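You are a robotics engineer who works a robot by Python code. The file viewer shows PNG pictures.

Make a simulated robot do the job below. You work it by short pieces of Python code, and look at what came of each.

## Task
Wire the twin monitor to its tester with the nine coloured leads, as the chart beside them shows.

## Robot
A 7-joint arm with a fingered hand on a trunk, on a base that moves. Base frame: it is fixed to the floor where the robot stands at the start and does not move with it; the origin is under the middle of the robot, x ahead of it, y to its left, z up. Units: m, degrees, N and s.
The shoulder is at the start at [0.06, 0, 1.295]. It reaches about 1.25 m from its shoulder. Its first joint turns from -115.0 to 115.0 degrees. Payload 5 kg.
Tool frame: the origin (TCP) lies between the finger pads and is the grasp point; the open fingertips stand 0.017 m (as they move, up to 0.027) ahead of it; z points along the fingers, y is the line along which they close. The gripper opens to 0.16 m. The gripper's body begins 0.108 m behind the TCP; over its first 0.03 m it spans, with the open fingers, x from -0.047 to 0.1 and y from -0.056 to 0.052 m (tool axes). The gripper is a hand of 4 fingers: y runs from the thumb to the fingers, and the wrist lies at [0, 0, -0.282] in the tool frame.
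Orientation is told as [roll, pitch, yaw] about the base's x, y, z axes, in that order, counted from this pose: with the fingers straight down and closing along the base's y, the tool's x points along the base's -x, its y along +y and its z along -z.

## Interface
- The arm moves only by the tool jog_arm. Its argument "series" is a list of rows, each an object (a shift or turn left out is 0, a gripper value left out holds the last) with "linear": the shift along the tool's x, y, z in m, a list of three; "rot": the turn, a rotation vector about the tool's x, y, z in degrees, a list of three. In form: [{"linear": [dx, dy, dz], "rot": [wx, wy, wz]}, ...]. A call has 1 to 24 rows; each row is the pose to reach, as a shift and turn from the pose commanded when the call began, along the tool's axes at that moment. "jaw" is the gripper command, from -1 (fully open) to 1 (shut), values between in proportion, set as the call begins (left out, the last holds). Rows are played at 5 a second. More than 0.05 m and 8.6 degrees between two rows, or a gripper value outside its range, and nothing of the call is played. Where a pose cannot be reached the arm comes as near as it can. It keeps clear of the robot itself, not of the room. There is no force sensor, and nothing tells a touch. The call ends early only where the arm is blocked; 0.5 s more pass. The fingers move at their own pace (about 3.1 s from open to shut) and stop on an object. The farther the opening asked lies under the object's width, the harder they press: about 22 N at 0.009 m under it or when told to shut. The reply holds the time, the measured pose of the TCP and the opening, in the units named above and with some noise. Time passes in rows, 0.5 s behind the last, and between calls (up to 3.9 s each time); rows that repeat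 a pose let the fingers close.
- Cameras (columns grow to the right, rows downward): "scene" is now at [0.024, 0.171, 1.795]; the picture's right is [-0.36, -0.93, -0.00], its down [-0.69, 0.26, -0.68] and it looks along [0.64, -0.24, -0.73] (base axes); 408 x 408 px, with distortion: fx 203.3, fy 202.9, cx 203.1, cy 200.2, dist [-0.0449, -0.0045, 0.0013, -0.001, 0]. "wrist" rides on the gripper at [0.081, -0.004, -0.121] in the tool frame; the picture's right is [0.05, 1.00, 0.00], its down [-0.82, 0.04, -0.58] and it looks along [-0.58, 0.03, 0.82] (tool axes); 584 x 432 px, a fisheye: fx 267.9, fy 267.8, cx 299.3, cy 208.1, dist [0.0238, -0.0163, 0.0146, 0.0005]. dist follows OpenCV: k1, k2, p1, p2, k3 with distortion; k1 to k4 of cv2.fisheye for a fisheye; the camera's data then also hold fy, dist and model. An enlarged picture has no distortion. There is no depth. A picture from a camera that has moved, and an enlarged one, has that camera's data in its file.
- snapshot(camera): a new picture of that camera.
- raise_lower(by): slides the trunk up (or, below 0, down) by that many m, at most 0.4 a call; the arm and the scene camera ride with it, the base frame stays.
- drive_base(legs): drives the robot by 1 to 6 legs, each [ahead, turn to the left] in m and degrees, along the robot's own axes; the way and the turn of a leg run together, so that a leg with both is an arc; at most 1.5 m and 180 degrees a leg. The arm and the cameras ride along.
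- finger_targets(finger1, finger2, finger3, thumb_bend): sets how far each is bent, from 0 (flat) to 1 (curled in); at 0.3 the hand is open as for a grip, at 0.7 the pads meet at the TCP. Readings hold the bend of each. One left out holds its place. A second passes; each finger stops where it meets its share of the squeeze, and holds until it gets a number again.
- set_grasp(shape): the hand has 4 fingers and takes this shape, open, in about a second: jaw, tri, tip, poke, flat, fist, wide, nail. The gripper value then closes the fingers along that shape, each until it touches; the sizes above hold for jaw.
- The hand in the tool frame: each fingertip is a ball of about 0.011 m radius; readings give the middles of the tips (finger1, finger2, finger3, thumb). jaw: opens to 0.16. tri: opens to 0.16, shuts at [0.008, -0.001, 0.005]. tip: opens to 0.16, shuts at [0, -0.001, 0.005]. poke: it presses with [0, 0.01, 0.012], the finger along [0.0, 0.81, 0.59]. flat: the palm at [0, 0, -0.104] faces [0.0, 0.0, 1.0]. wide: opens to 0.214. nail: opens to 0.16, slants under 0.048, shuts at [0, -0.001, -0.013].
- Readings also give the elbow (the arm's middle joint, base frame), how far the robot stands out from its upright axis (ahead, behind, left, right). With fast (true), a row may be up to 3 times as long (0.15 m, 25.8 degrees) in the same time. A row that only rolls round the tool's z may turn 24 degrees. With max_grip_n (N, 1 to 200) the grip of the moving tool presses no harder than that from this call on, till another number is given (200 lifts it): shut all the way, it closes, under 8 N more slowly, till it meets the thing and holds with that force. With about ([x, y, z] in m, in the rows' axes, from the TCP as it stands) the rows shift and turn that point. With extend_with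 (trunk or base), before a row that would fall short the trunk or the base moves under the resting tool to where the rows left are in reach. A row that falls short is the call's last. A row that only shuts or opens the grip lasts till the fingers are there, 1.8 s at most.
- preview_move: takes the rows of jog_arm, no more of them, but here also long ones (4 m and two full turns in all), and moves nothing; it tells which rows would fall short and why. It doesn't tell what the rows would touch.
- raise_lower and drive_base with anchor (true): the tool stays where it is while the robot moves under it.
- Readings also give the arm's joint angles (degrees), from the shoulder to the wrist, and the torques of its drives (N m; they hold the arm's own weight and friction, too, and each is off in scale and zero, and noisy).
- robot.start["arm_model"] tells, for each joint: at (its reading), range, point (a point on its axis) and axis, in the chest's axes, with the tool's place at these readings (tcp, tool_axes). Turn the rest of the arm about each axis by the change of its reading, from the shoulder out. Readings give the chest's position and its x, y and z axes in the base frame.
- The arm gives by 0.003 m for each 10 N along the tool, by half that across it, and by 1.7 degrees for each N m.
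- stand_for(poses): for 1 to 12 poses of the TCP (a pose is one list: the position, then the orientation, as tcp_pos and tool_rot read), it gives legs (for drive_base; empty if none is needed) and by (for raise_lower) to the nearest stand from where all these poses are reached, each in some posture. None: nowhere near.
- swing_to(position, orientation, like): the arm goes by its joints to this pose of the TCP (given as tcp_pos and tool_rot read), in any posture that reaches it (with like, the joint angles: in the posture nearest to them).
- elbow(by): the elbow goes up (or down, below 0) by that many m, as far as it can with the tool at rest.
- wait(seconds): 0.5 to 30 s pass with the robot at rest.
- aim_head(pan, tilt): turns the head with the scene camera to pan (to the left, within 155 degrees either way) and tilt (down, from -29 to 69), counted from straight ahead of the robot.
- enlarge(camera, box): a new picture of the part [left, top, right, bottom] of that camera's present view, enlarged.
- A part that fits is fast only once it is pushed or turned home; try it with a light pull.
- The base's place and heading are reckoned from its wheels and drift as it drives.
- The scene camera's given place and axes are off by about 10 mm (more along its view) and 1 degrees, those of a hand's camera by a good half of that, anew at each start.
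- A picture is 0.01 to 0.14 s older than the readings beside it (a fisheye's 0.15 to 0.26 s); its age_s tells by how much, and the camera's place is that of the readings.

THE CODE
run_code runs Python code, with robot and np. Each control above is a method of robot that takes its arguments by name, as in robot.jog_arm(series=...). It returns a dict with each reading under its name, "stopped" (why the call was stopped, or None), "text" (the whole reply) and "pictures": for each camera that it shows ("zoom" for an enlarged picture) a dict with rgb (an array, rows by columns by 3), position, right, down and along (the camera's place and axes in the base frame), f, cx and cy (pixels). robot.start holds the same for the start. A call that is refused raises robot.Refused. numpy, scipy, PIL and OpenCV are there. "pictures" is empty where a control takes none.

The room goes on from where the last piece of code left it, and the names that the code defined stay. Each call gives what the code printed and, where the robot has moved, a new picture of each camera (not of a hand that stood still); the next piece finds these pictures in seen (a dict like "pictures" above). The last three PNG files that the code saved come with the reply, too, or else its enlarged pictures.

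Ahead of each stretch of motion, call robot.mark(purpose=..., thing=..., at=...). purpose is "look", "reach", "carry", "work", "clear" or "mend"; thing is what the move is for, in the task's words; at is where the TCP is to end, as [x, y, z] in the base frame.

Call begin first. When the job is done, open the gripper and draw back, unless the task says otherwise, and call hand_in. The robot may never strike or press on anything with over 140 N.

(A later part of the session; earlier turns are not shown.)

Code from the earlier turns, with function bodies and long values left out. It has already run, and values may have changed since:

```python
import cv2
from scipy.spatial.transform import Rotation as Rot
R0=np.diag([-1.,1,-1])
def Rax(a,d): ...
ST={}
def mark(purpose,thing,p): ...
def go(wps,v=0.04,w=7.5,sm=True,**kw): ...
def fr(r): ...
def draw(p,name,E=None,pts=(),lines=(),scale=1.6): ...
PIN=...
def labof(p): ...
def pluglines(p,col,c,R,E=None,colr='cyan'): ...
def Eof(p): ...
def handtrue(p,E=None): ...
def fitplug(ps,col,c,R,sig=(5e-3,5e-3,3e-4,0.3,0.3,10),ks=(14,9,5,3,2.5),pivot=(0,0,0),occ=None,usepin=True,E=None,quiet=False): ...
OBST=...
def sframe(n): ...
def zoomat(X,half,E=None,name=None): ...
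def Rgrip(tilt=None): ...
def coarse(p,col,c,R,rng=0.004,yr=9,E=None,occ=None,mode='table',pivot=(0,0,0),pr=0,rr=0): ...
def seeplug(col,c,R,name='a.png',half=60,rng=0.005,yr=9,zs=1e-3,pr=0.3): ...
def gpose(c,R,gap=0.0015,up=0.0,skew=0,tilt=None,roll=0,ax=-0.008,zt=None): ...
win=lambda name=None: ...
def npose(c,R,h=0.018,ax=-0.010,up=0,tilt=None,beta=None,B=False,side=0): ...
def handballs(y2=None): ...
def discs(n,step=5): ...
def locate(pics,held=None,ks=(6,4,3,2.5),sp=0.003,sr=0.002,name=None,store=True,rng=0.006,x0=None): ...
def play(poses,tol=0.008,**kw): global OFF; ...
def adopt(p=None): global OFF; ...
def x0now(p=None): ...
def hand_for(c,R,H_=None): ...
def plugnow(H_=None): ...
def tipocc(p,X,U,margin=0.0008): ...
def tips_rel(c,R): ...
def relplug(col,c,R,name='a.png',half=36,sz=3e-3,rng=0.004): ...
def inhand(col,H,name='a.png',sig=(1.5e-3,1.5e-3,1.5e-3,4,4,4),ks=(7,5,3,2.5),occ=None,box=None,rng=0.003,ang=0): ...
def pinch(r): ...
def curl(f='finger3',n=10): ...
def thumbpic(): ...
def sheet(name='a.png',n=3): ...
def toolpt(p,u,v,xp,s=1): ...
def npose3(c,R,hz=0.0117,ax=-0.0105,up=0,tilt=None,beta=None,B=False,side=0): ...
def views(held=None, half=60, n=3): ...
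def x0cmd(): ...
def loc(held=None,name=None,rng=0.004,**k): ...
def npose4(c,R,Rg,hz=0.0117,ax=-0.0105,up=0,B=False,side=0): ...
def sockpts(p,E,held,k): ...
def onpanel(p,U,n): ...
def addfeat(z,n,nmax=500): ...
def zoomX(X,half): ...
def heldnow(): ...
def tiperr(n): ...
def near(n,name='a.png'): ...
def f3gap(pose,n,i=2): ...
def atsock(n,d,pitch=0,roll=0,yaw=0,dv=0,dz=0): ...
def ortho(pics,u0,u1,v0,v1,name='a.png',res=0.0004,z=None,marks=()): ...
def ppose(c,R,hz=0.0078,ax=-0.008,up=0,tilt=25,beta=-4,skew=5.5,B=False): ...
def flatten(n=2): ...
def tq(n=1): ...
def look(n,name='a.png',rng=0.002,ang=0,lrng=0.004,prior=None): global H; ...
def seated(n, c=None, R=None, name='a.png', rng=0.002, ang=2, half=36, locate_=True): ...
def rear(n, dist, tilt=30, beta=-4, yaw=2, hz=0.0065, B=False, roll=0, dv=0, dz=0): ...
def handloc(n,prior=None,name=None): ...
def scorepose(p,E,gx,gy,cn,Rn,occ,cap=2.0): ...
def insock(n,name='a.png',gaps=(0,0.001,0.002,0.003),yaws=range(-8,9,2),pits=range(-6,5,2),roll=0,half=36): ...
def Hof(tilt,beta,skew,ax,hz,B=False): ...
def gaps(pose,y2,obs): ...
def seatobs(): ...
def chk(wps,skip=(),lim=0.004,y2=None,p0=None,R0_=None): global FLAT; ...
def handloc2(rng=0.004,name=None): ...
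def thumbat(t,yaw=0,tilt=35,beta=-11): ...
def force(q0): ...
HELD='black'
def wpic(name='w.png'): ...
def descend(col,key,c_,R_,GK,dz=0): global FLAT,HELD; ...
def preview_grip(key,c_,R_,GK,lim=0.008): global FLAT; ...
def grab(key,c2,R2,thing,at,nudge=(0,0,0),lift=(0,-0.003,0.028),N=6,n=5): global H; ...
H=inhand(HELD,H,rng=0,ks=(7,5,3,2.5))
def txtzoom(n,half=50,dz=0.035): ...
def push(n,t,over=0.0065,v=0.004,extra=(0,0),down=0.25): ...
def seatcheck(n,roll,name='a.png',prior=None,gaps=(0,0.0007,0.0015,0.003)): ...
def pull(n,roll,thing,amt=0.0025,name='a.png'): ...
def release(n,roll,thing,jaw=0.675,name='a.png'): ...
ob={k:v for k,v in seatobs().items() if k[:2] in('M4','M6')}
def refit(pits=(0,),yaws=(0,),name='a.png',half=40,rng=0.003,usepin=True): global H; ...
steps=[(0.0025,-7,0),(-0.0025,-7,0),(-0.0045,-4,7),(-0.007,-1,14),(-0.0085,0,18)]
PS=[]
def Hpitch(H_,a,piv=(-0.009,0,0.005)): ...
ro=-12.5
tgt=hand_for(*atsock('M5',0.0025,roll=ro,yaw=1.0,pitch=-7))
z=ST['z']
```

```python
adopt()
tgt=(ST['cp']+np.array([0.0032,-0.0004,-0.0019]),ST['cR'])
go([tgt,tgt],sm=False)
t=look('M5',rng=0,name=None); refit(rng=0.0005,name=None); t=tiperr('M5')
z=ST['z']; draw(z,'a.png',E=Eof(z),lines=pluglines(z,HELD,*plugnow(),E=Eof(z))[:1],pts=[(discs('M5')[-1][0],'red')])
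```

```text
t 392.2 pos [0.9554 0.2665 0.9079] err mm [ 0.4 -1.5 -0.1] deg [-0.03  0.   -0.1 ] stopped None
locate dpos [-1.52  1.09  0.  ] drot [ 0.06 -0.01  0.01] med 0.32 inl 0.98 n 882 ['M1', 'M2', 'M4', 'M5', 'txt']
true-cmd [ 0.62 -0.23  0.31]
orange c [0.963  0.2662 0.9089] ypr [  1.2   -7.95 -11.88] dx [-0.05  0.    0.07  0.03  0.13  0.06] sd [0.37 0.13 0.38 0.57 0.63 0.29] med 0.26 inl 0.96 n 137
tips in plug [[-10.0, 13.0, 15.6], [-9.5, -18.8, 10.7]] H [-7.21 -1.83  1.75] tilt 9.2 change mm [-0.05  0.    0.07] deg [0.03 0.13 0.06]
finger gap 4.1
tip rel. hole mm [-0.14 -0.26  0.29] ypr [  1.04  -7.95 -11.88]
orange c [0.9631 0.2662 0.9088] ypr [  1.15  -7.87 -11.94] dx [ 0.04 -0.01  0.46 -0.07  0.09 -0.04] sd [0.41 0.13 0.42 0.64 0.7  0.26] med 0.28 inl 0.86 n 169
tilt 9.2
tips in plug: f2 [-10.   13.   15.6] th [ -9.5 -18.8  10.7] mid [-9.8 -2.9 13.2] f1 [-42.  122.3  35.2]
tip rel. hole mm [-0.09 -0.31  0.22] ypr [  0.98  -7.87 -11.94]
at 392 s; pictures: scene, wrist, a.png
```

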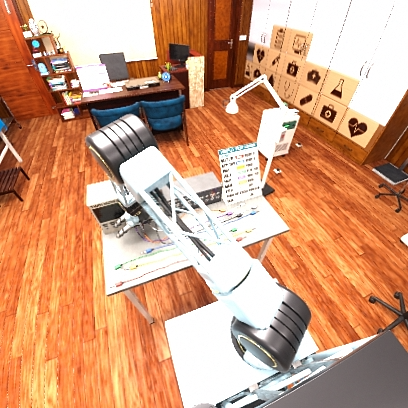

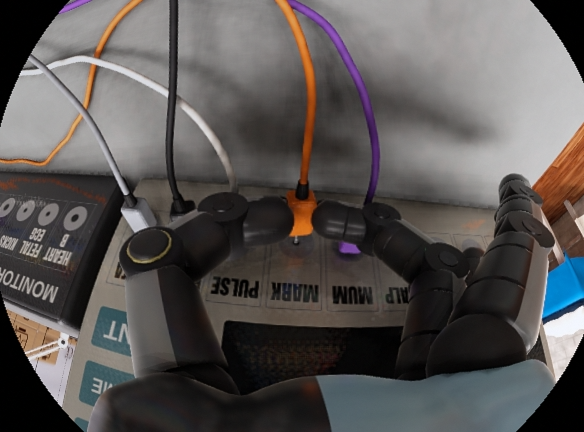

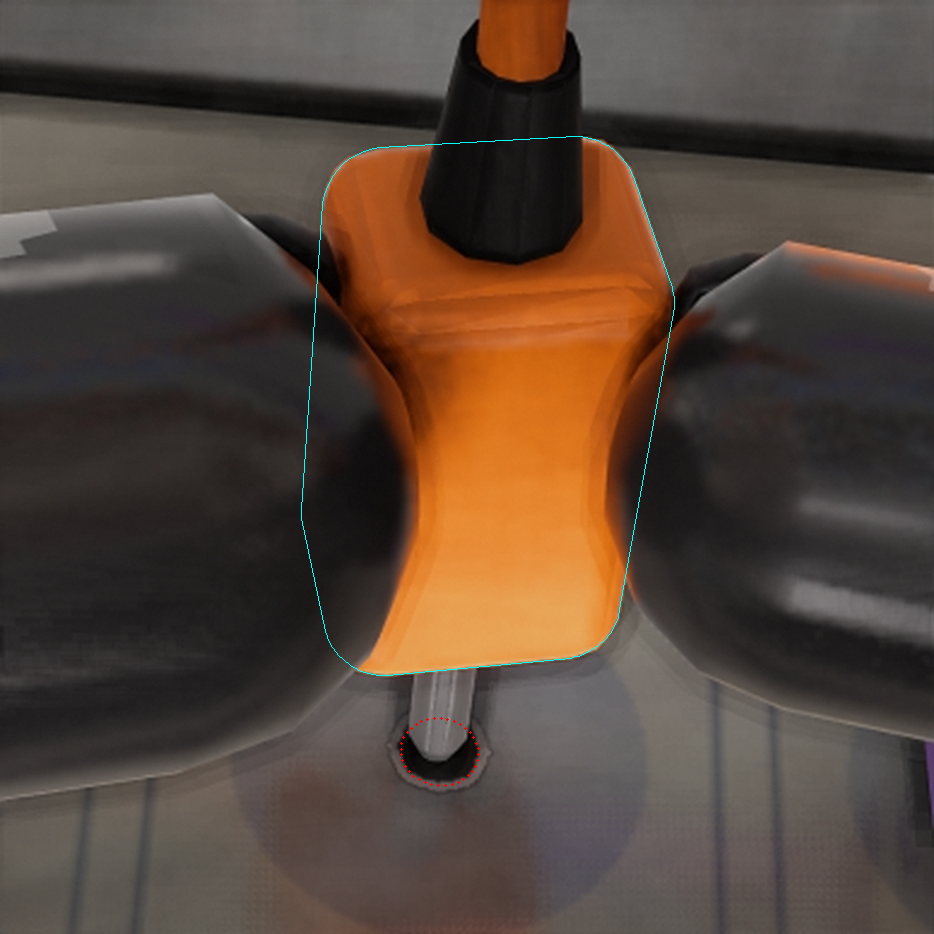

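```python
adopt(); Hs=H
steps=[(-0.003,-7.9,0),(-0.0055,-5,6),(-0.0075,-2.5,12),(-0.0095,-0.5,18)]
FLAT=True; PS=[]
for d,pit,a in steps:
    hp=hand_for(*atsock('M5',d,roll=-12,yaw=0.8,pitch=pit),H_=Hpitch(Hs,a)); PS.append(hp)
    print(d,pit,a,gaps(hp,None,ob|{'mon':OBST['monitor']}),Rot.from_matrix(hp[1]).as_euler('ZYX',degrees=True).round(1))
FLAT=None
ST['q0']=tq()
go(PS+[PS[-1]],v=0.003,w=2.5,sm=False); force(ST['q0'])
H=Hpitch(Hs,18)
handloc('M5'); c1,R1=insock('M5',gaps=(0.004,0.006,0.008,0.01),yaws=range(-2,5,2),pits=range(-8,3,2),roll=-12,half=42); tips_rel(c1,R1)
```

```text
-0.003 -7.9 0 M6 th.0   2.1 | M6tail th.0   2.8 | M4 f2.0   2.1 | M4tail f2.0   0.3 | mon f3.0   1.4 [-177.8   17.1 -178.7]
-0.0055 -5 6 M6 th.0   2.2 | M6tail th.0   4.2 | M4 f2.0   1.8 | M4tail f2.0   1.9 | mon f3.0   0.6 [-177.4   20.2 -178.7]
-0.0075 -2.5 12 M6 th.0   2.6 | M6tail th.0   5.3 | M4 f2.0   1.9 | M4tail f2.0   3.1 | mon f3.0   0.4 [-177.    23.7 -178.6]
-0.0095 -0.5 18 M6 th.0   2.8 | M6tail th.0   6.0 | M4 f2.0   1.9 | M4tail f2.0   4.0 | mon f3.0   0.4 [-176.7   27.7 -178.6]
t 394.4 pos [0.965  0.269  0.9144] err mm [-1.1  0.7  1. ] deg [-0.27  0.27  0.12] stopped None
dtorque [-0.47  1.35 -2.52 -1.53  0.02 -1.12 -0.04] F ~ 2.3 / 4.3 N
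locate dpos [-1.88 -0.11 -0.87] drot [ 0.16 -0.02  0.03] med 0.28 inl 0.94 n 866 ['M1', 'M2', 'M3', 'M5', 'M7', 'M8', 'txt']
true-cmd [-1.43 -0.38  0.21]
tips in plug: f2 [-18.9  13.7  11.1] th [-18.1 -17.7  14.6] mid [-18.5  -2.   12.8] f1 [-52.  124.9  -1.6]
orange c [0.9701 0.2662 0.9116] ypr [ 1.66 -2.42 -4.75] dx [ 1.14 -0.26  0.12  7.24 -2.32 -0.85] sd [0.46 0.22 0.14 0.64 0.44 0.47] med 0.17 inl 1.00 n 115
M5 front face gap 6.84 lat -0.48 -0.29 ypr [ 1.5 -2.4 -4.7]
tips in plug: f2 [-11.2  13.7  13.7] th [-11.  -17.9  14.5] mid [-11.1  -2.1  14.1] f1 [-41.9 126.3  11.6]
at 394 s; pictures: scene, wrist, a.png
```

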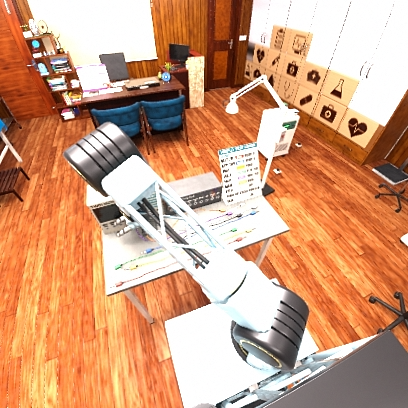

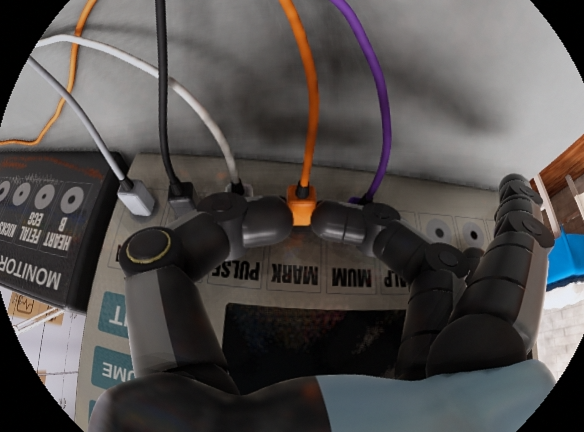

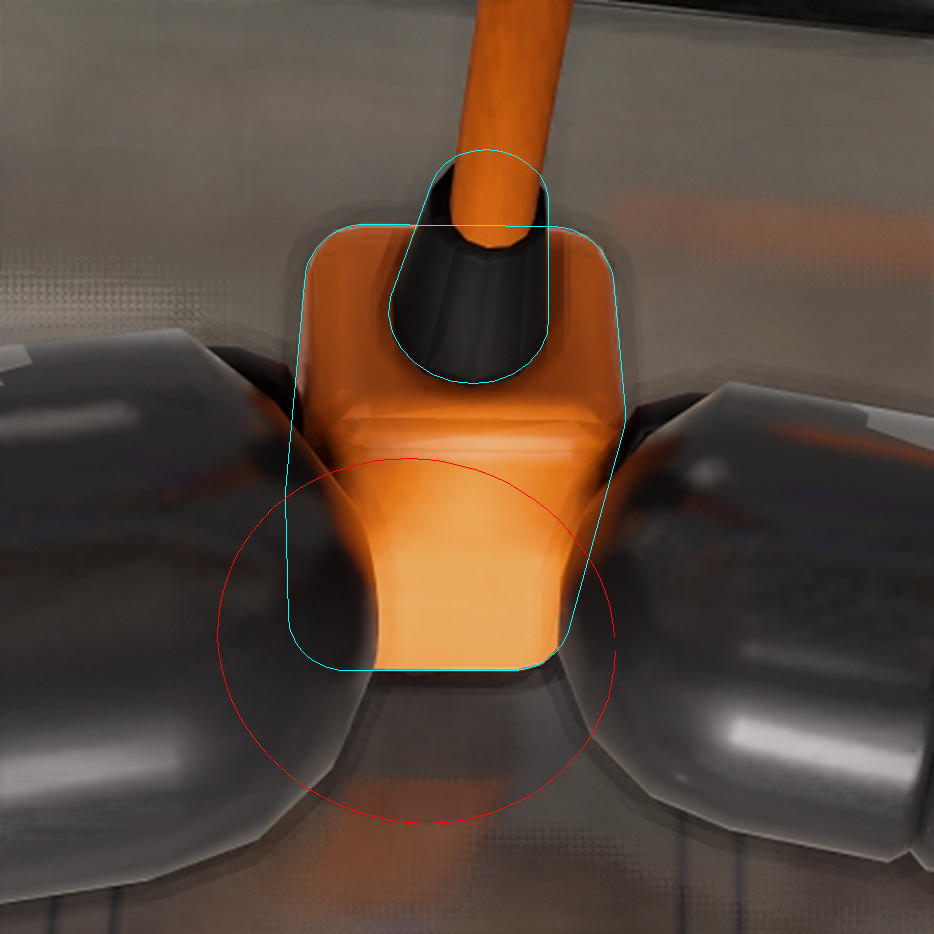

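```python
adopt(); Rs=sframe('M5')[1]
mark('work','orange lead into MARK socket of the monitor',ST['cp']+[0.007,0,-0.003])
go([(ST['cp']+[-0.0005,0,0],ST['cR'])]*3,sm=False,jaw=0.79); fr(ST['r'])
handloc('M5'); c1,R1=insock('M5',gaps=(0.006,0.007,0.008),yaws=range(-1,4,1),pits=range(-6,1,1),roll=-5,half=42); tips_rel(c1,R1)
def pinchpose(P,tilt,roll,yaw,mid=(0,-0.002,-0.0125),B=False):
    # hand whose pinch line (thumb to finger) is rolled/yawed as given and leans back by tilt about it
    Rh=Rax('z',yaw)@Rax('x',roll)@Rax('y',-tilt)@R0@(Rax('z',180) if B else np.eye(3))
    return np.array(P)-Rh@np.array(mid),Rh
FLAT=True
for roll in (-2,-4,-6):
    P=c1+R1@np.array([-0.012,-0.002,0.0112]); g=pinchpose(P,41,roll,2.5)
    print(roll,'open',gaps(g,0.0175,ob|{'mon':OBST['monitor']})); print('   home',gaps((g[0]+[0.0068,0,0.001],g[1]),0.0148,ob|{'mon':OBST['monitor']}))
FLAT=None
```

```text
t 396.0 pos [0.965  0.2678 0.9133] err mm [ 0.8 -0.1 -0.3] deg [-0.11 -0.06 -0.05] stopped None
t 396.0 [0.01, 0.72, 0.03, 0.56] [[30.1, 125.7, -15.9], [-0.4, 17.6, -12.7], [-30.1, 123.8, -14.7], [-0.5, -22.3, -14.1]] 0.0164
locate dpos [-1.28  0.32 -0.43] drot [ 0.1  -0.01 -0.03] med 0.30 inl 0.95 n 862 ['M1', 'M2', 'M5', 'txt']
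true-cmd [1.43 0.05 0.08]
tips in plug: f2 [-17.6  18.6  12.3] th [-16.3 -21.3  14.5] mid [-16.9  -1.3  13.4] f1 [-50.9 125.   -1.6]
orange c [0.9704 0.2664 0.9113] ypr [ 1.21 -2.82 -3.89] dx [-0.47 -0.19  0.05  1.12  0.17  0.05] sd [0.34 0.06 0.11 0.39 0.35 0.15] med 0.17 inl 0.99 n 231
M5 front face gap 6.46 lat -0.37 -0.45 ypr [ 1.  -2.8 -3.9]
tips in plug: f2 [-10.1  18.4  15.2] th [ -9.5 -21.5  14.7] mid [-9.8 -1.5 15. ] f1 [-42.1 126.   10.2]
-2 open M6 th.0   0.9 | M6tail th.0   2.2 | M4 f2.0   0.5 | M4tail f2.0  -0.6 | mon f3.0   7.0
   home M6 th.0   0.1 | M6tail th.0   3.9 | M4 f2.0  -1.7 | M4tail f2.0   1.2 | mon f3.0   0.2
-4 open M6 th.0   1.6 | M6tail th.0   3.2 | M4 f2.0  -0.1 | M4tail f2.0  -1.8 | mon f3.0   7.0
   home M6 th.0   0.9 | M6tail th.0   4.9 | M4 f2.0  -2.6 | M4tail f2.0   0.0 | mon f3.0   0.2
-6 open M6 th.0   2.2 | M6tail th.0   4.1 | M4 f2.0  -0.6 | M4tail f2.0  -3.1 | mon f3.0   7.1
   home M6 th.0   1.6 | M6tail th.0   5.8 | M4 f2.0  -3.4 | M4tail f2.0  -1.2 | mon f3.0   0.3
at 396 s; pictures: scene, wrist, a.png
```

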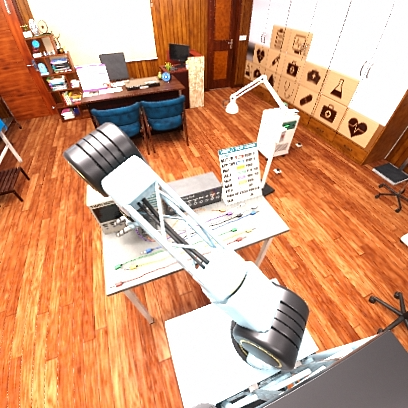

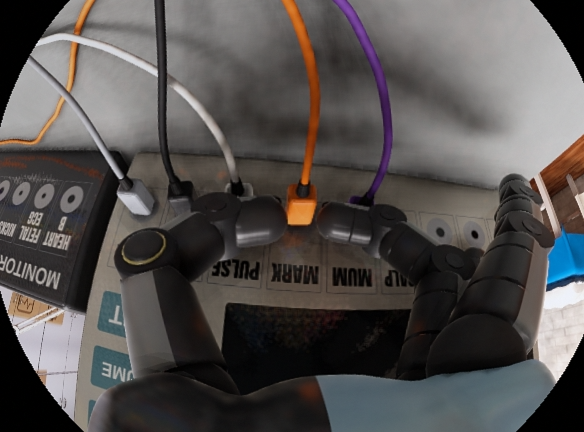

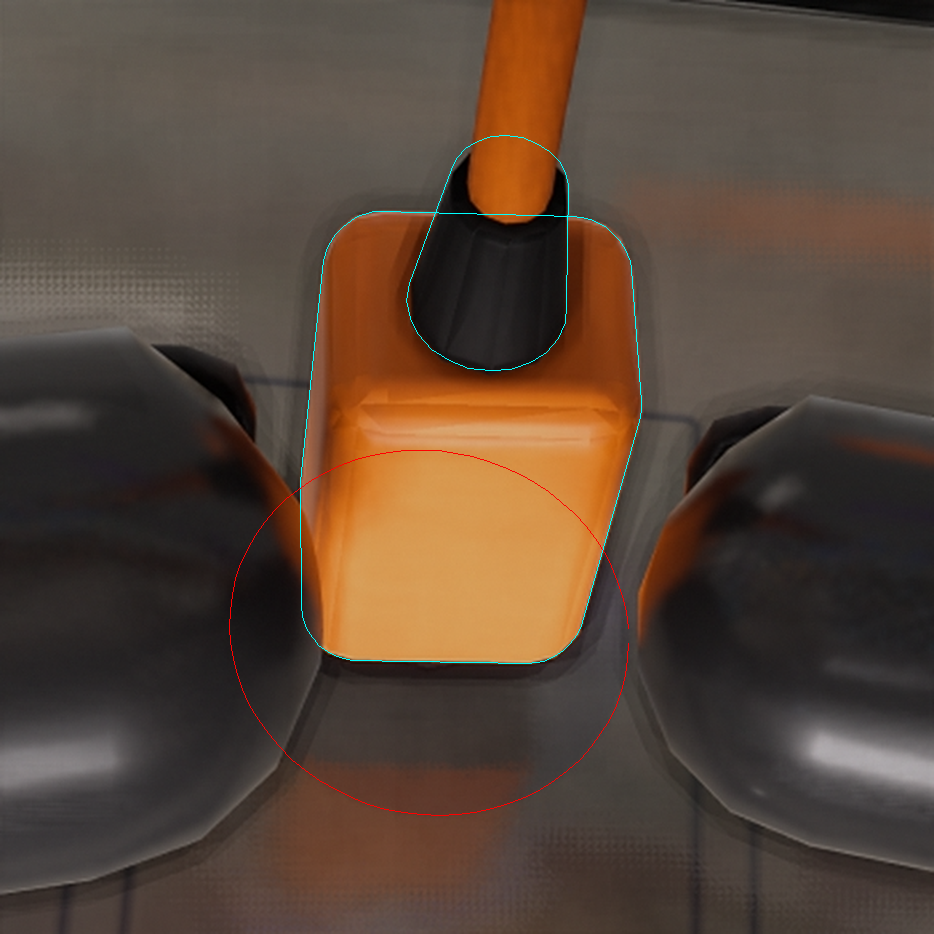

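```python
adopt()
P=c1+R1@np.array([-0.012,-0.002,0.0115]); g=pinchpose(P,47,-0.5,2.0)
FLAT=True; print('open',gaps(g,0.0175,ob|{'mon':OBST['monitor']})); print('   home',gaps((g[0]+[0.0065,0,0.0015],g[1]),0.0145,ob|{'mon':OBST['monitor']})); FLAT=None
go([(g[0]+[0,0,0.002],g[1]),g,g],w=6,sm=False)
handloc('M5'); c1,R1=insock('M5',gaps=(0.006,0.007),yaws=range(-1,4,1),pits=range(-5,0,1),roll=-4,half=42); tips_rel(c1,R1); fr(ST['r']); wpic()
```

```text
open M6 th.0   0.8 | M6tail th.0   1.2 | M4 f2.0   0.9 | M4tail f2.0   0.1 | mon f3.0   8.3
   home M6 th.0   0.2 | M6tail th.0   3.4 | M4 f2.0  -0.4 | M4tail f2.0   2.4 | mon f3.0   1.8
t 397.7 pos [0.9664 0.2686 0.9149] err mm [-0.6  1.4  1.2] deg [ 0.12 -0.08  0.01] stopped None
locate dpos [-0.9   0.06 -0.21] drot [0.07 0.   0.05] med 0.27 inl 0.90 n 987 ['M1', 'M2', 'M3', 'M5', 'M7', 'M8', 'txt']
true-cmd [-0.27  1.26  1.35]
tips in plug: f2 [-19.6  19.3  10.8] th [-20.2 -20.4  12.9] mid [-19.9  -0.6  11.9] f1 [-46.4 125.9  -9.2]
orange c [0.9698 0.2664 0.9116] ypr [ 1.19 -1.88 -3.68] dx [-1.1  -0.19  0.03  0.32  1.11  0.09] sd [0.42 0.06 0.06 0.33 0.21 0.16] med 0.23 inl 0.95 n 233
M5 front face gap 7.09 lat -0.38 -0.34 ypr [ 1.  -1.9 -3.7]
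tips in plug: f2 [-11.8  19.3  13.3] th [-13.  -20.4  12.9] mid [-12.4  -0.5  13.1] f1 [-37.3 127.4   1. ]
t 397.7 [0.01, 0.72, 0.03, 0.56] [[30.1, 125.7, -15.9], [0.0, 18.1, -12.1], [-30.1, 123.8, -14.7], [-0.1, -21.5, -14.8]] 0.0165
at 398 s; pictures: scene, wrist, a.png, w.png
```

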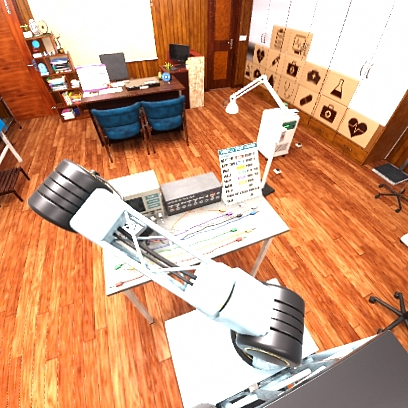

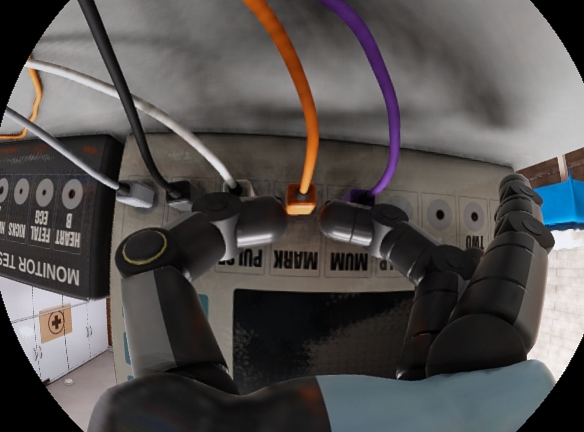

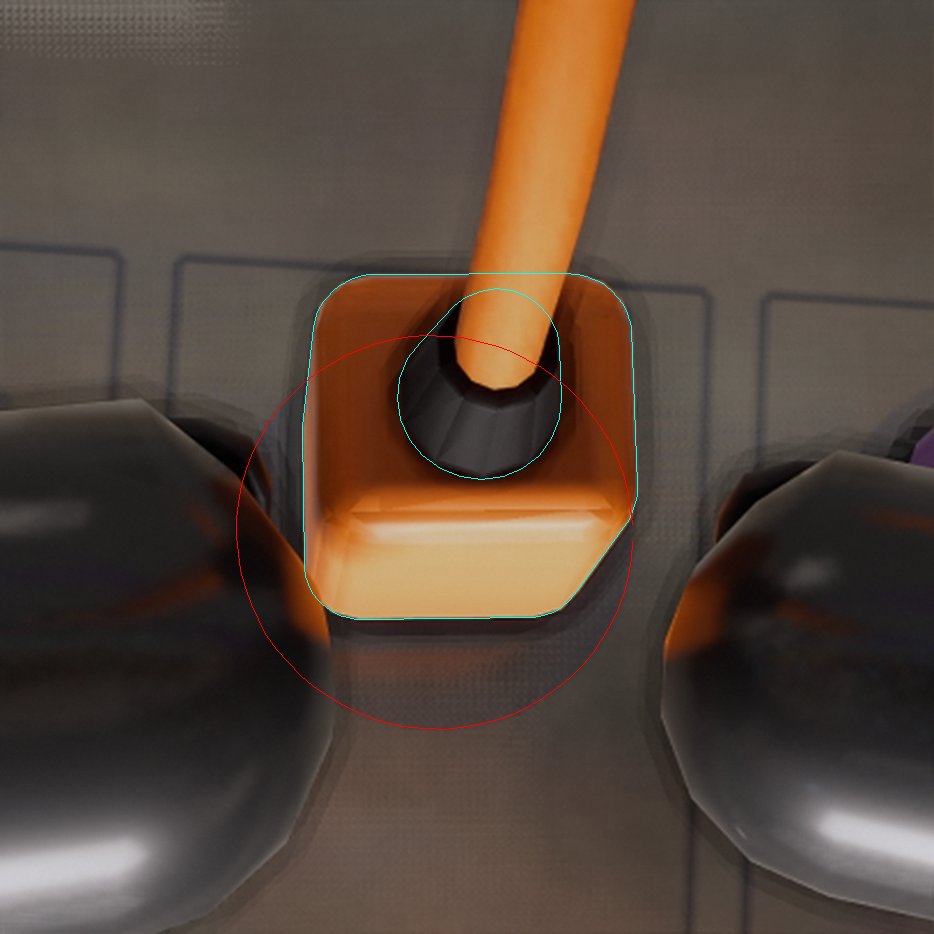

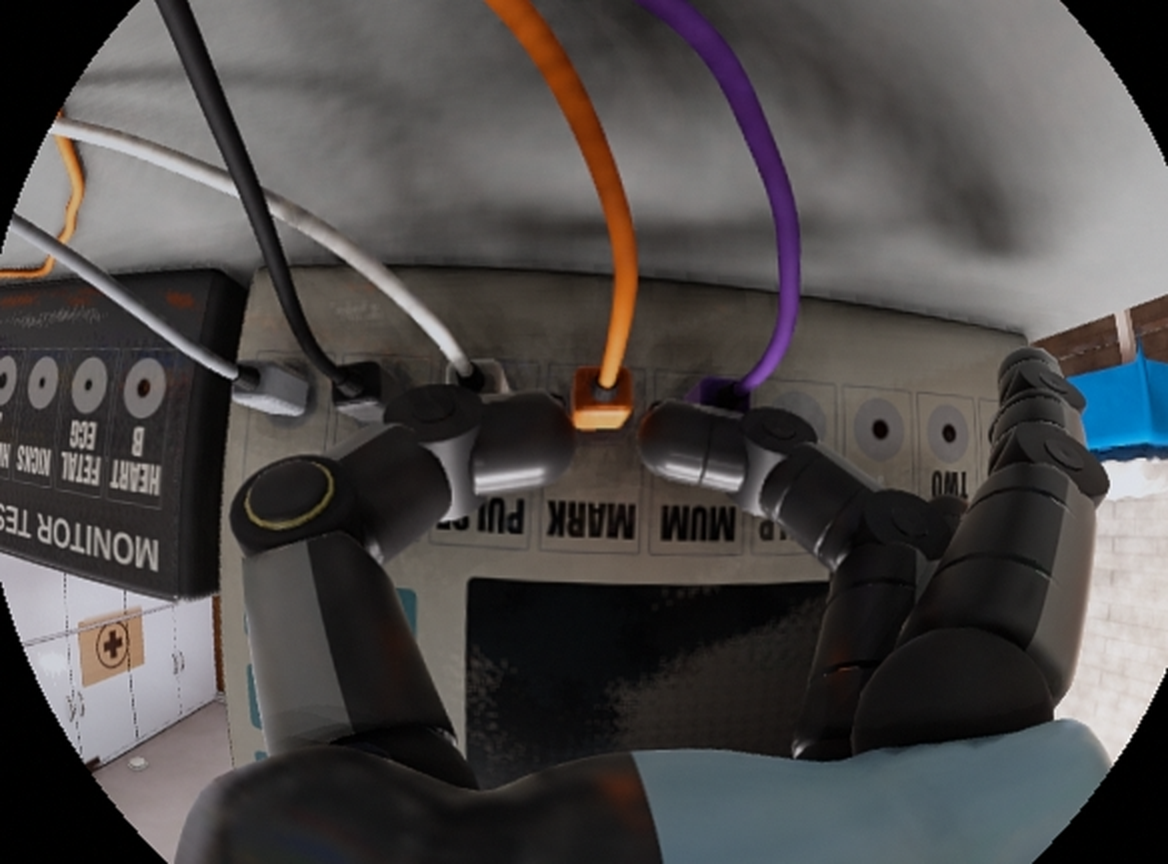

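```python
hp,hR=handtrue(ST['pic']); q0=tq()
pp=ST['cp']+np.array([-0.0008,-0.0016,-0.0026])
go([(pp,ST['cR'])]*2,sm=False); print(tq()-q0)
handloc('M5',prior=hp+[-0.0008,-0.0016,-0.0026]); c1,R1=insock('M5',gaps=(0.006,0.007),yaws=range(-1,4,1),pits=range(-5,0,1),roll=-4,half=42); tips_rel(c1,R1); fr(ST['r'])
```

```text
t 398.5 pos [0.964  0.2684 0.9122] err mm [-2.2  2.8  1. ] deg [-0.01 -0.31  0.03] stopped None
[ 1.6  -0.61 -1.6   0.34  0.18 -0.04  0.12]
locate dpos [ 0.16 -0.33  0.38] drot [0.06 0.01 0.02] med 0.26 inl 0.92 n 979 ['M1', 'M2', 'M3', 'M5', 'M7', 'M8', 'txt']
true-cmd [-0.81  2.19  1.78]
tips in plug: f2 [-20.8  17.6   8.6] th [-21.6 -21.   10.8] mid [-21.2  -1.7   9.7] f1 [-47.7 125.2 -11.8]
orange c [0.9701 0.2664 0.9115] ypr [ 1.14 -2.07 -3.69] dx [-0.79 -0.18 -0.01  0.3   0.93  0.04] sd [0.41 0.07 0.05 0.34 0.19 0.17] med 0.22 inl 0.96 n 225
M5 front face gap 6.78 lat -0.37 -0.40 ypr [ 1.  -2.1 -3.7]
tips in plug: f2 [-13.4  17.8  11.1] th [-14.8 -20.9  10.9] mid [-14.1  -1.6  11. ] f1 [-39.1 126.9  -1.4]
t 398.5 [0.01, 0.72, 0.03, 0.56] [[30.1, 125.7, -15.9], [-0.1, 17.1, -12.0], [-30.1, 123.8, -14.7], [-0.1, -21.5, -14.8]] 0.0153
at 399 s; pictures: scene, wrist, a.png
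```

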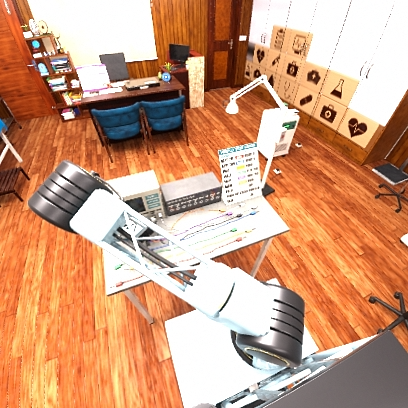

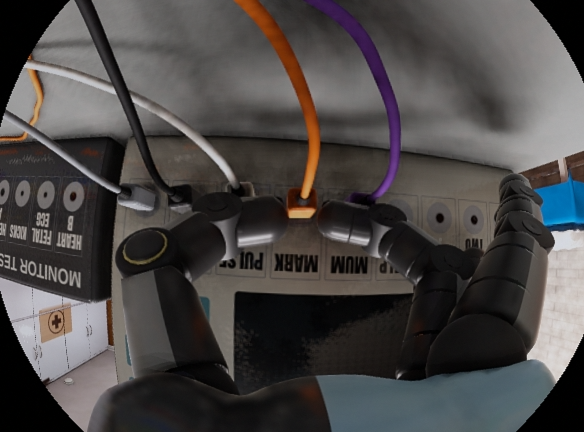

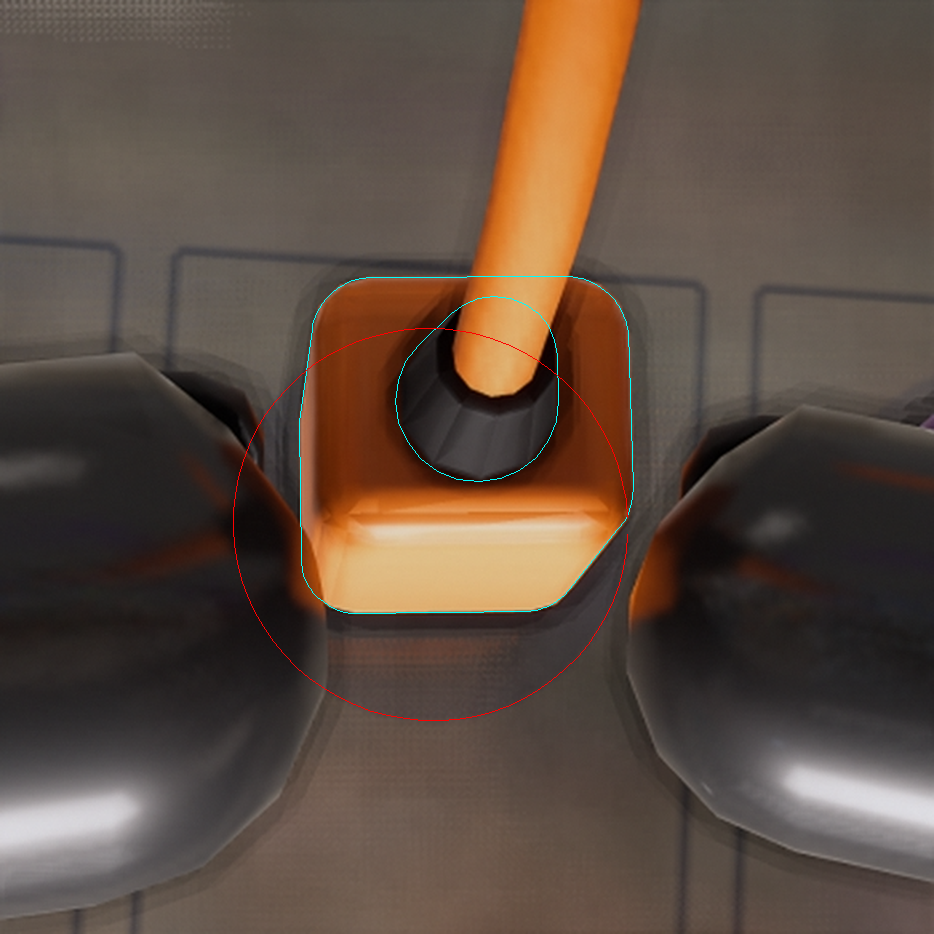

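```python
pp=ST['cp']+np.array([0.0005,0.0011,0.0002])
go([(pp,ST['cR'])]*2,sm=False,jaw=1,max_grip_n=200); fr(ST['r'])
flatten()
handloc('M5'); c1,R1=insock('M5',gaps=(0.005,0.006,0.007),yaws=range(-1,4,1),pits=range(-6,0,1),roll=-4,half=42); tips_rel(c1,R1)
```

```text
t 399.4 pos [0.9642 0.2667 0.911 ] err mm [-2.5  0.  -0.4] deg [-0.25 -0.21 -0.03] stopped None
t 399.4 [0.05, 0.73, 0.06, 0.58] [[30.2, 121.6, -11.1], [0.2, 14.4, -13.3], [-30.0, 120.2, -10.8], [-0.3, -17.8, -14.6]] 0.0106
t 400.3 [0.0, 0.73, 0.0, 0.58] [[30.5, 126.8, -17.4], [0.2, 14.4, -13.3], [-30.7, 126.1, -16.3], [-0.7, -17.9, -14.6]] 0.1331
locate dpos [0.08 2.04 0.42] drot [ 0.16 -0.   -0.03] med 0.25 inl 0.92 n 962 ['M1', 'M2', 'M3', 'M5', 'M7', 'M8', 'txt']
true-cmd [-1.25  1.65  0.6 ]
tips in plug: f2 [-21.8  15.5   8.3] th [-21.1 -16.8  10.1] mid [-21.5  -0.7   9.2] f1 [-48.9 126.9 -12.3]
orange c [0.9705 0.2668 0.9108] ypr [ 0.32 -3.65 -3.27] dx [-0.47 -0.12 -0.04  0.74  0.34  0.18] sd [0.56 0.17 0.08 0.54 0.29 0.36] med 0.30 inl 0.93 n 140
M5 front face gap 6.45 lat -0.15 -0.70 ypr [ 0.2 -3.7 -3.3]
tips in plug: f2 [-14.7  15.1  11.7] th [-14.  -17.3  11.7] mid [-14.3  -1.1  11.7] f1 [-42.7 127.4  -0.7]
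at 400 s; pictures: scene, wrist, a.png
```

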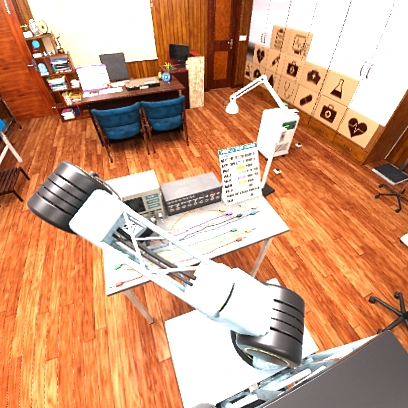

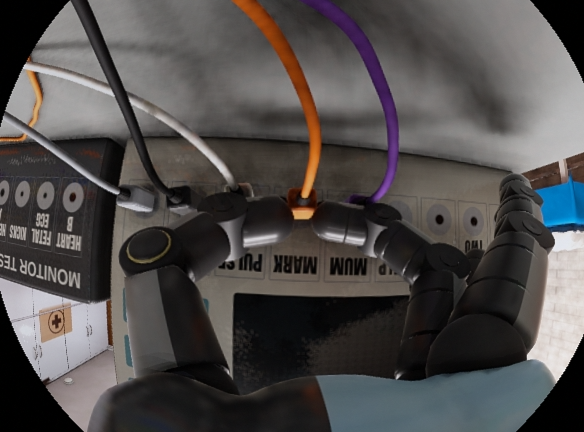

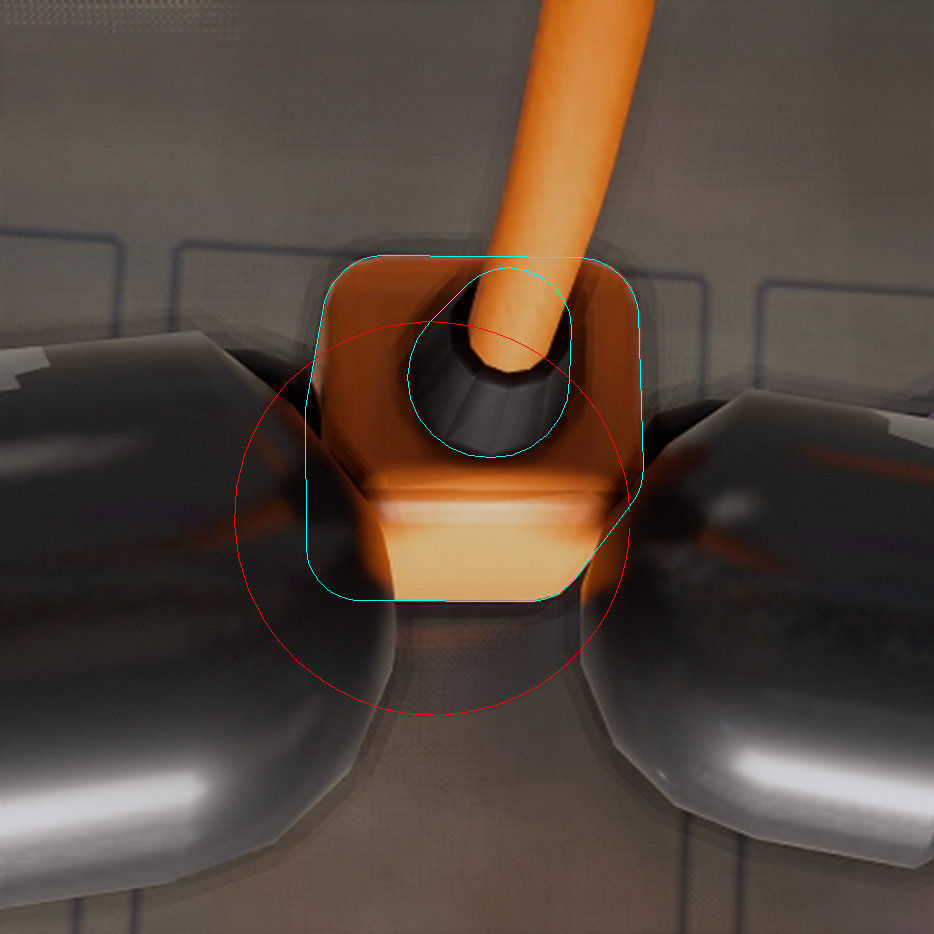

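```python
h0=handtrue(ST['pic'])[0]; ST['q0']=q0=tq()
p0=ST['cp'].copy()
pp=p0+[0.0064+0.0058,0.0006,0.0009]
go([(p0+[0.002,0.0004,0.0012],ST['cR'],0.004),(pp,ST['cR'],0.004),(pp,ST['cR'])],sm=False,tol=0.016); force(q0); fr(ST['r'])
c1,R1=seatcheck('M5',-3,prior=h0+[0.006,0,0.002],gaps=(0,0.001,0.002,0.004))
```

```text
t 401.6 pos [0.9718 0.2683 0.9139] err mm [-7.1  1.1  1.6] deg [0.27 0.17 0.46] stopped None
dtorque [ 3.1  -1.86 -2.89 -6.54  0.23 -1.51  0.  ] F ~ 9.9 / 5.8 N
t 401.6 [0.0, 0.73, 0.0, 0.58] [[29.1, 125.9, -16.4], [0.2, 14.4, -13.3], [-30.7, 126.1, -16.3], [-0.7, -19.2, -14.5]] 0.133
locate dpos [-1.35  0.74  0.03] drot [-0.07 -0.03 -0.16] med 0.30 inl 0.91 n 986 ['M1', 'M2', 'M3', 'M5', 'M7', 'M8', 'txt']
true-cmd [-7.12  1.    2.07]
tips in plug: f2 [-15.5  15.3  10.8] th [-14.5 -18.3  12.4] mid [-15.   -1.5  11.6] f1 [-41.6 125.8  -8.8]
hand vs prior [ 0.33 -0.05  0.37]
orange c [0.9753 0.2665 0.9127] ypr [ 1.14  0.37 -1.46] dx [-0.53 -0.13  0.14  1.54 -0.63 -0.05] sd [0.47 0.09 0.05 0.39 0.21 0.22] med 0.26 inl 0.91 n 179
M5 front face gap 1.53 lat -0.26 0.21 ypr [ 1.   0.4 -1.5]
tips in plug: f2 [-13.8  15.8  10.8] th [-13.4 -17.9  11.6] mid [-13.6  -1.   11.2] f1 [-37.9 127.2  -6.1]
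at 402 s; pictures: scene, wrist, a.png
```

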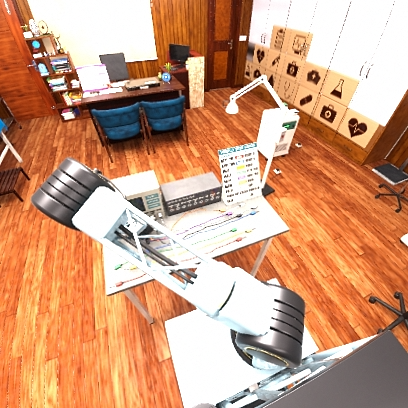

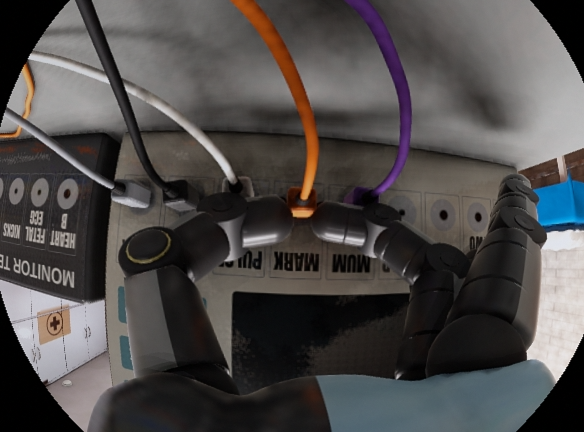

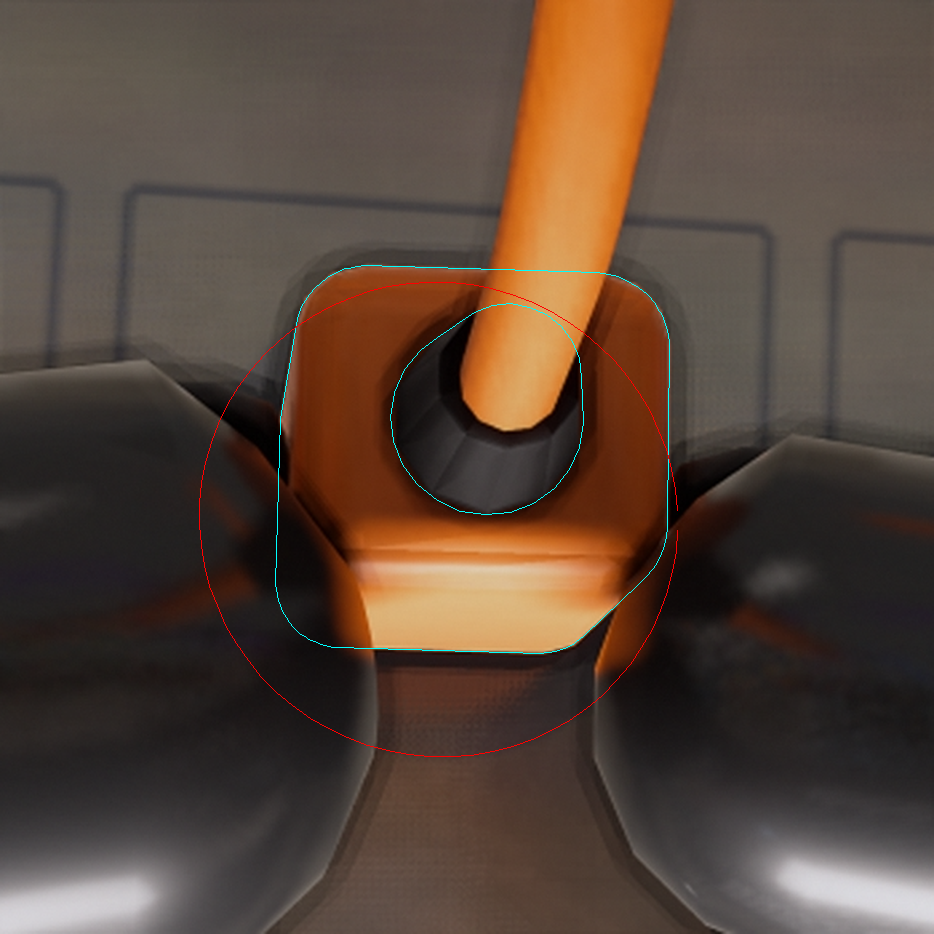

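```python
h0=handtrue(ST['pic'])[0]
pp=ST['cp']+[0.003,0,-0.0008]
go([(pp,ST['cR'],0.004),(pp,ST['cR'])],sm=False,tol=0.016); force(ST['q0']); fr(ST['r'])
c1,R1=seatcheck('M5',-2,prior=h0,gaps=(0,0.001,0.002))
```

```text
t 402.4 pos [0.9745 0.2695 0.9141] err mm [-7.4  2.2  2.7] deg [0.39 0.1  0.19] stopped None
dtorque [ 2.1  -0.95 -3.34 -6.85  0.21 -1.4  -0.16] F ~ 10.4 / 5.4 N
t 402.4 [0.0, 0.73, 0.0, 0.58] [[29.1, 125.9, -16.4], [0.2, 14.4, -13.3], [-30.7, 126.1, -16.3], [-0.1, -17.9, -14.8]] 0.1326
locate dpos [-1.06 -0.67  0.14] drot [ 0.03 -0.02 -0.01] med 0.26 inl 0.91 n 967 ['M1', 'M2', 'M3', 'M5', 'M7', 'M8', 'txt']
true-cmd [-7.15  1.17  3.25]
tips in plug: f2 [-12.5  15.5  11.2] th [-12.2 -16.9  12.5] mid [-12.4  -0.7  11.8] f1 [-38.4 126.1  -8. ]
hand vs prior [2.97 0.18 0.38]
orange c [0.9767 0.2667 0.9126] ypr [ 0.57  0.15 -1.59] dx [ 1.84 -0.17  0.17  0.42 -0.83 -0.62] sd [0.47 0.09 0.05 0.42 0.22 0.22] med 0.27 inl 0.95 n 174
M5 front face gap 0.15 lat -0.19 0.16 ypr [ 0.4  0.1 -1.6]
tips in plug: f2 [-12.3  15.5  11.4] th [-12.2 -16.8  11.8] mid [-12.3  -0.7  11.6] f1 [-37.4 126.8  -4.7]
at 402 s; pictures: scene, wrist, a.png
```

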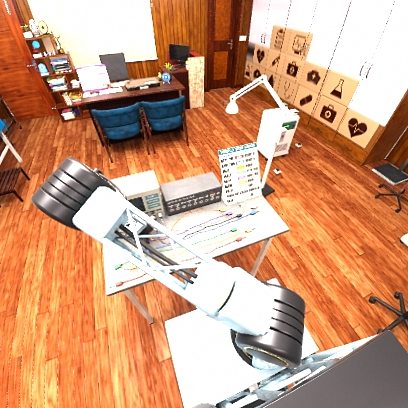

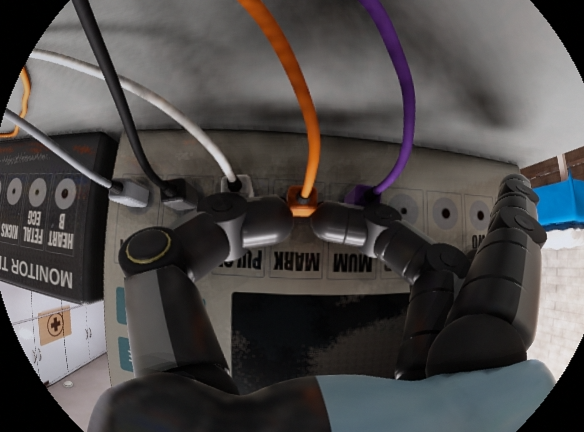

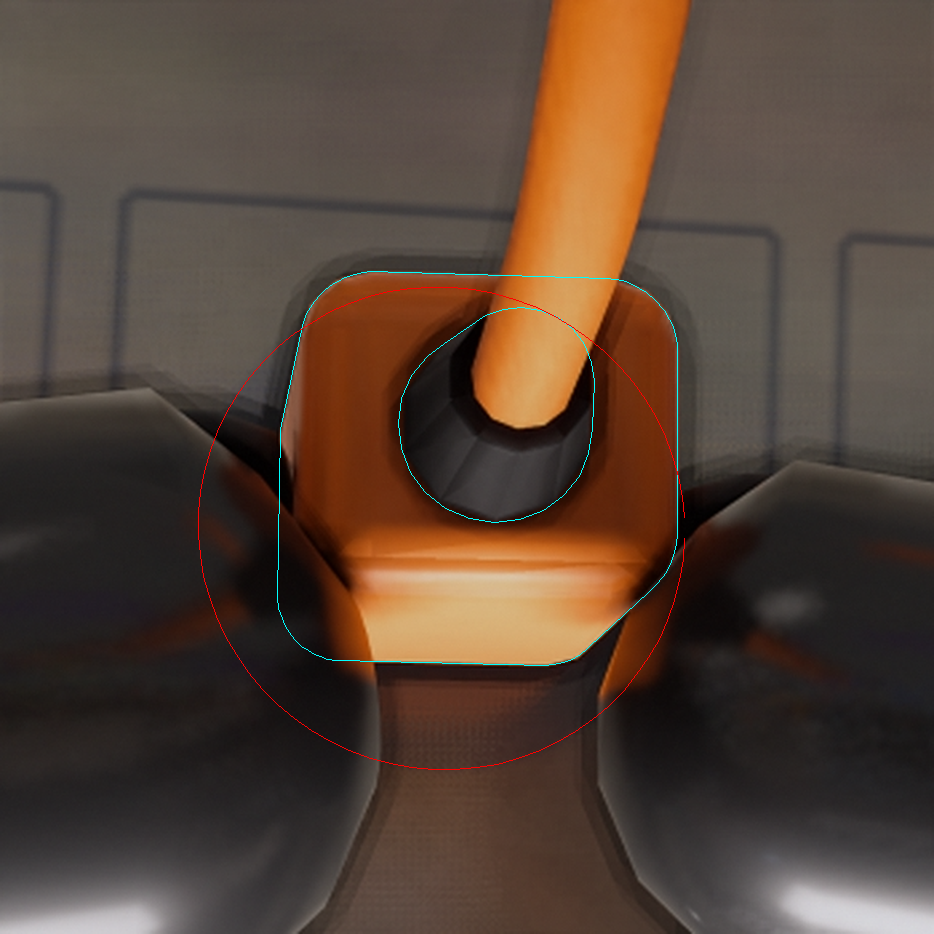

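```python
hp0=handtrue(ST['pic'])[0]
mark('work','orange lead, monitor end, light pull',hp0-[0.002,0,0])
pp=np.array([hp0[0]-0.0028,hp0[1]-0.0003,hp0[2]-0.0005])
go([(pp,ST['cR'],0.005),(pp,ST['cR'])],sm=False,tol=0.014); force(ST['q0'])
c1,R1=seatcheck('M5',-2,name='b.png',prior=hp0,gaps=(0,0.001,0.002))
```

```text
t 403.3 pos [0.9745 0.2697 0.914 ] err mm [ 2.6  1.6 -0.2] deg [ 0.18 -0.16 -0.12] stopped None
dtorque [-2.55  1.49  3.26  2.82 -0.69  0.98 -0.09] F ~ -4.3 / -3.8 N
locate dpos [-0.72 -0.85  0.48] drot [ 0.19 -0.    0.02] med 0.27 inl 0.91 n 938 ['M1', 'M2', 'M3', 'M5', 'M7', 'M8', 'txt']
true-cmd [3.1  0.46 0.73]
tips in plug: f2 [-11.9  14.4  11.7] th [-11.4 -16.9  12.4] mid [-11.6  -1.3  12.1] f1 [-37.4 126.4  -8. ]
hand vs prior [0.3  0.16 0.23]
orange c [0.9769 0.2669 0.9125] ypr [ 0.25 -0.14 -1.73] dx [ 1.04 -0.15  0.13  0.27 -1.15  0.05] sd [0.45 0.08 0.05 0.4  0.21 0.2 ] med 0.21 inl 0.89 n 174
M5 front face gap -0.04 lat -0.15 0.10 ypr [ 0.1 -0.1 -1.7]
tips in plug: f2 [-11.9  14.2  12.1] th [-11.4 -17.1  11.9] mid [-11.7  -1.4  12. ] f1 [-37.3 126.8  -4.1]
at 403 s; pictures: scene, wrist, b.png
```

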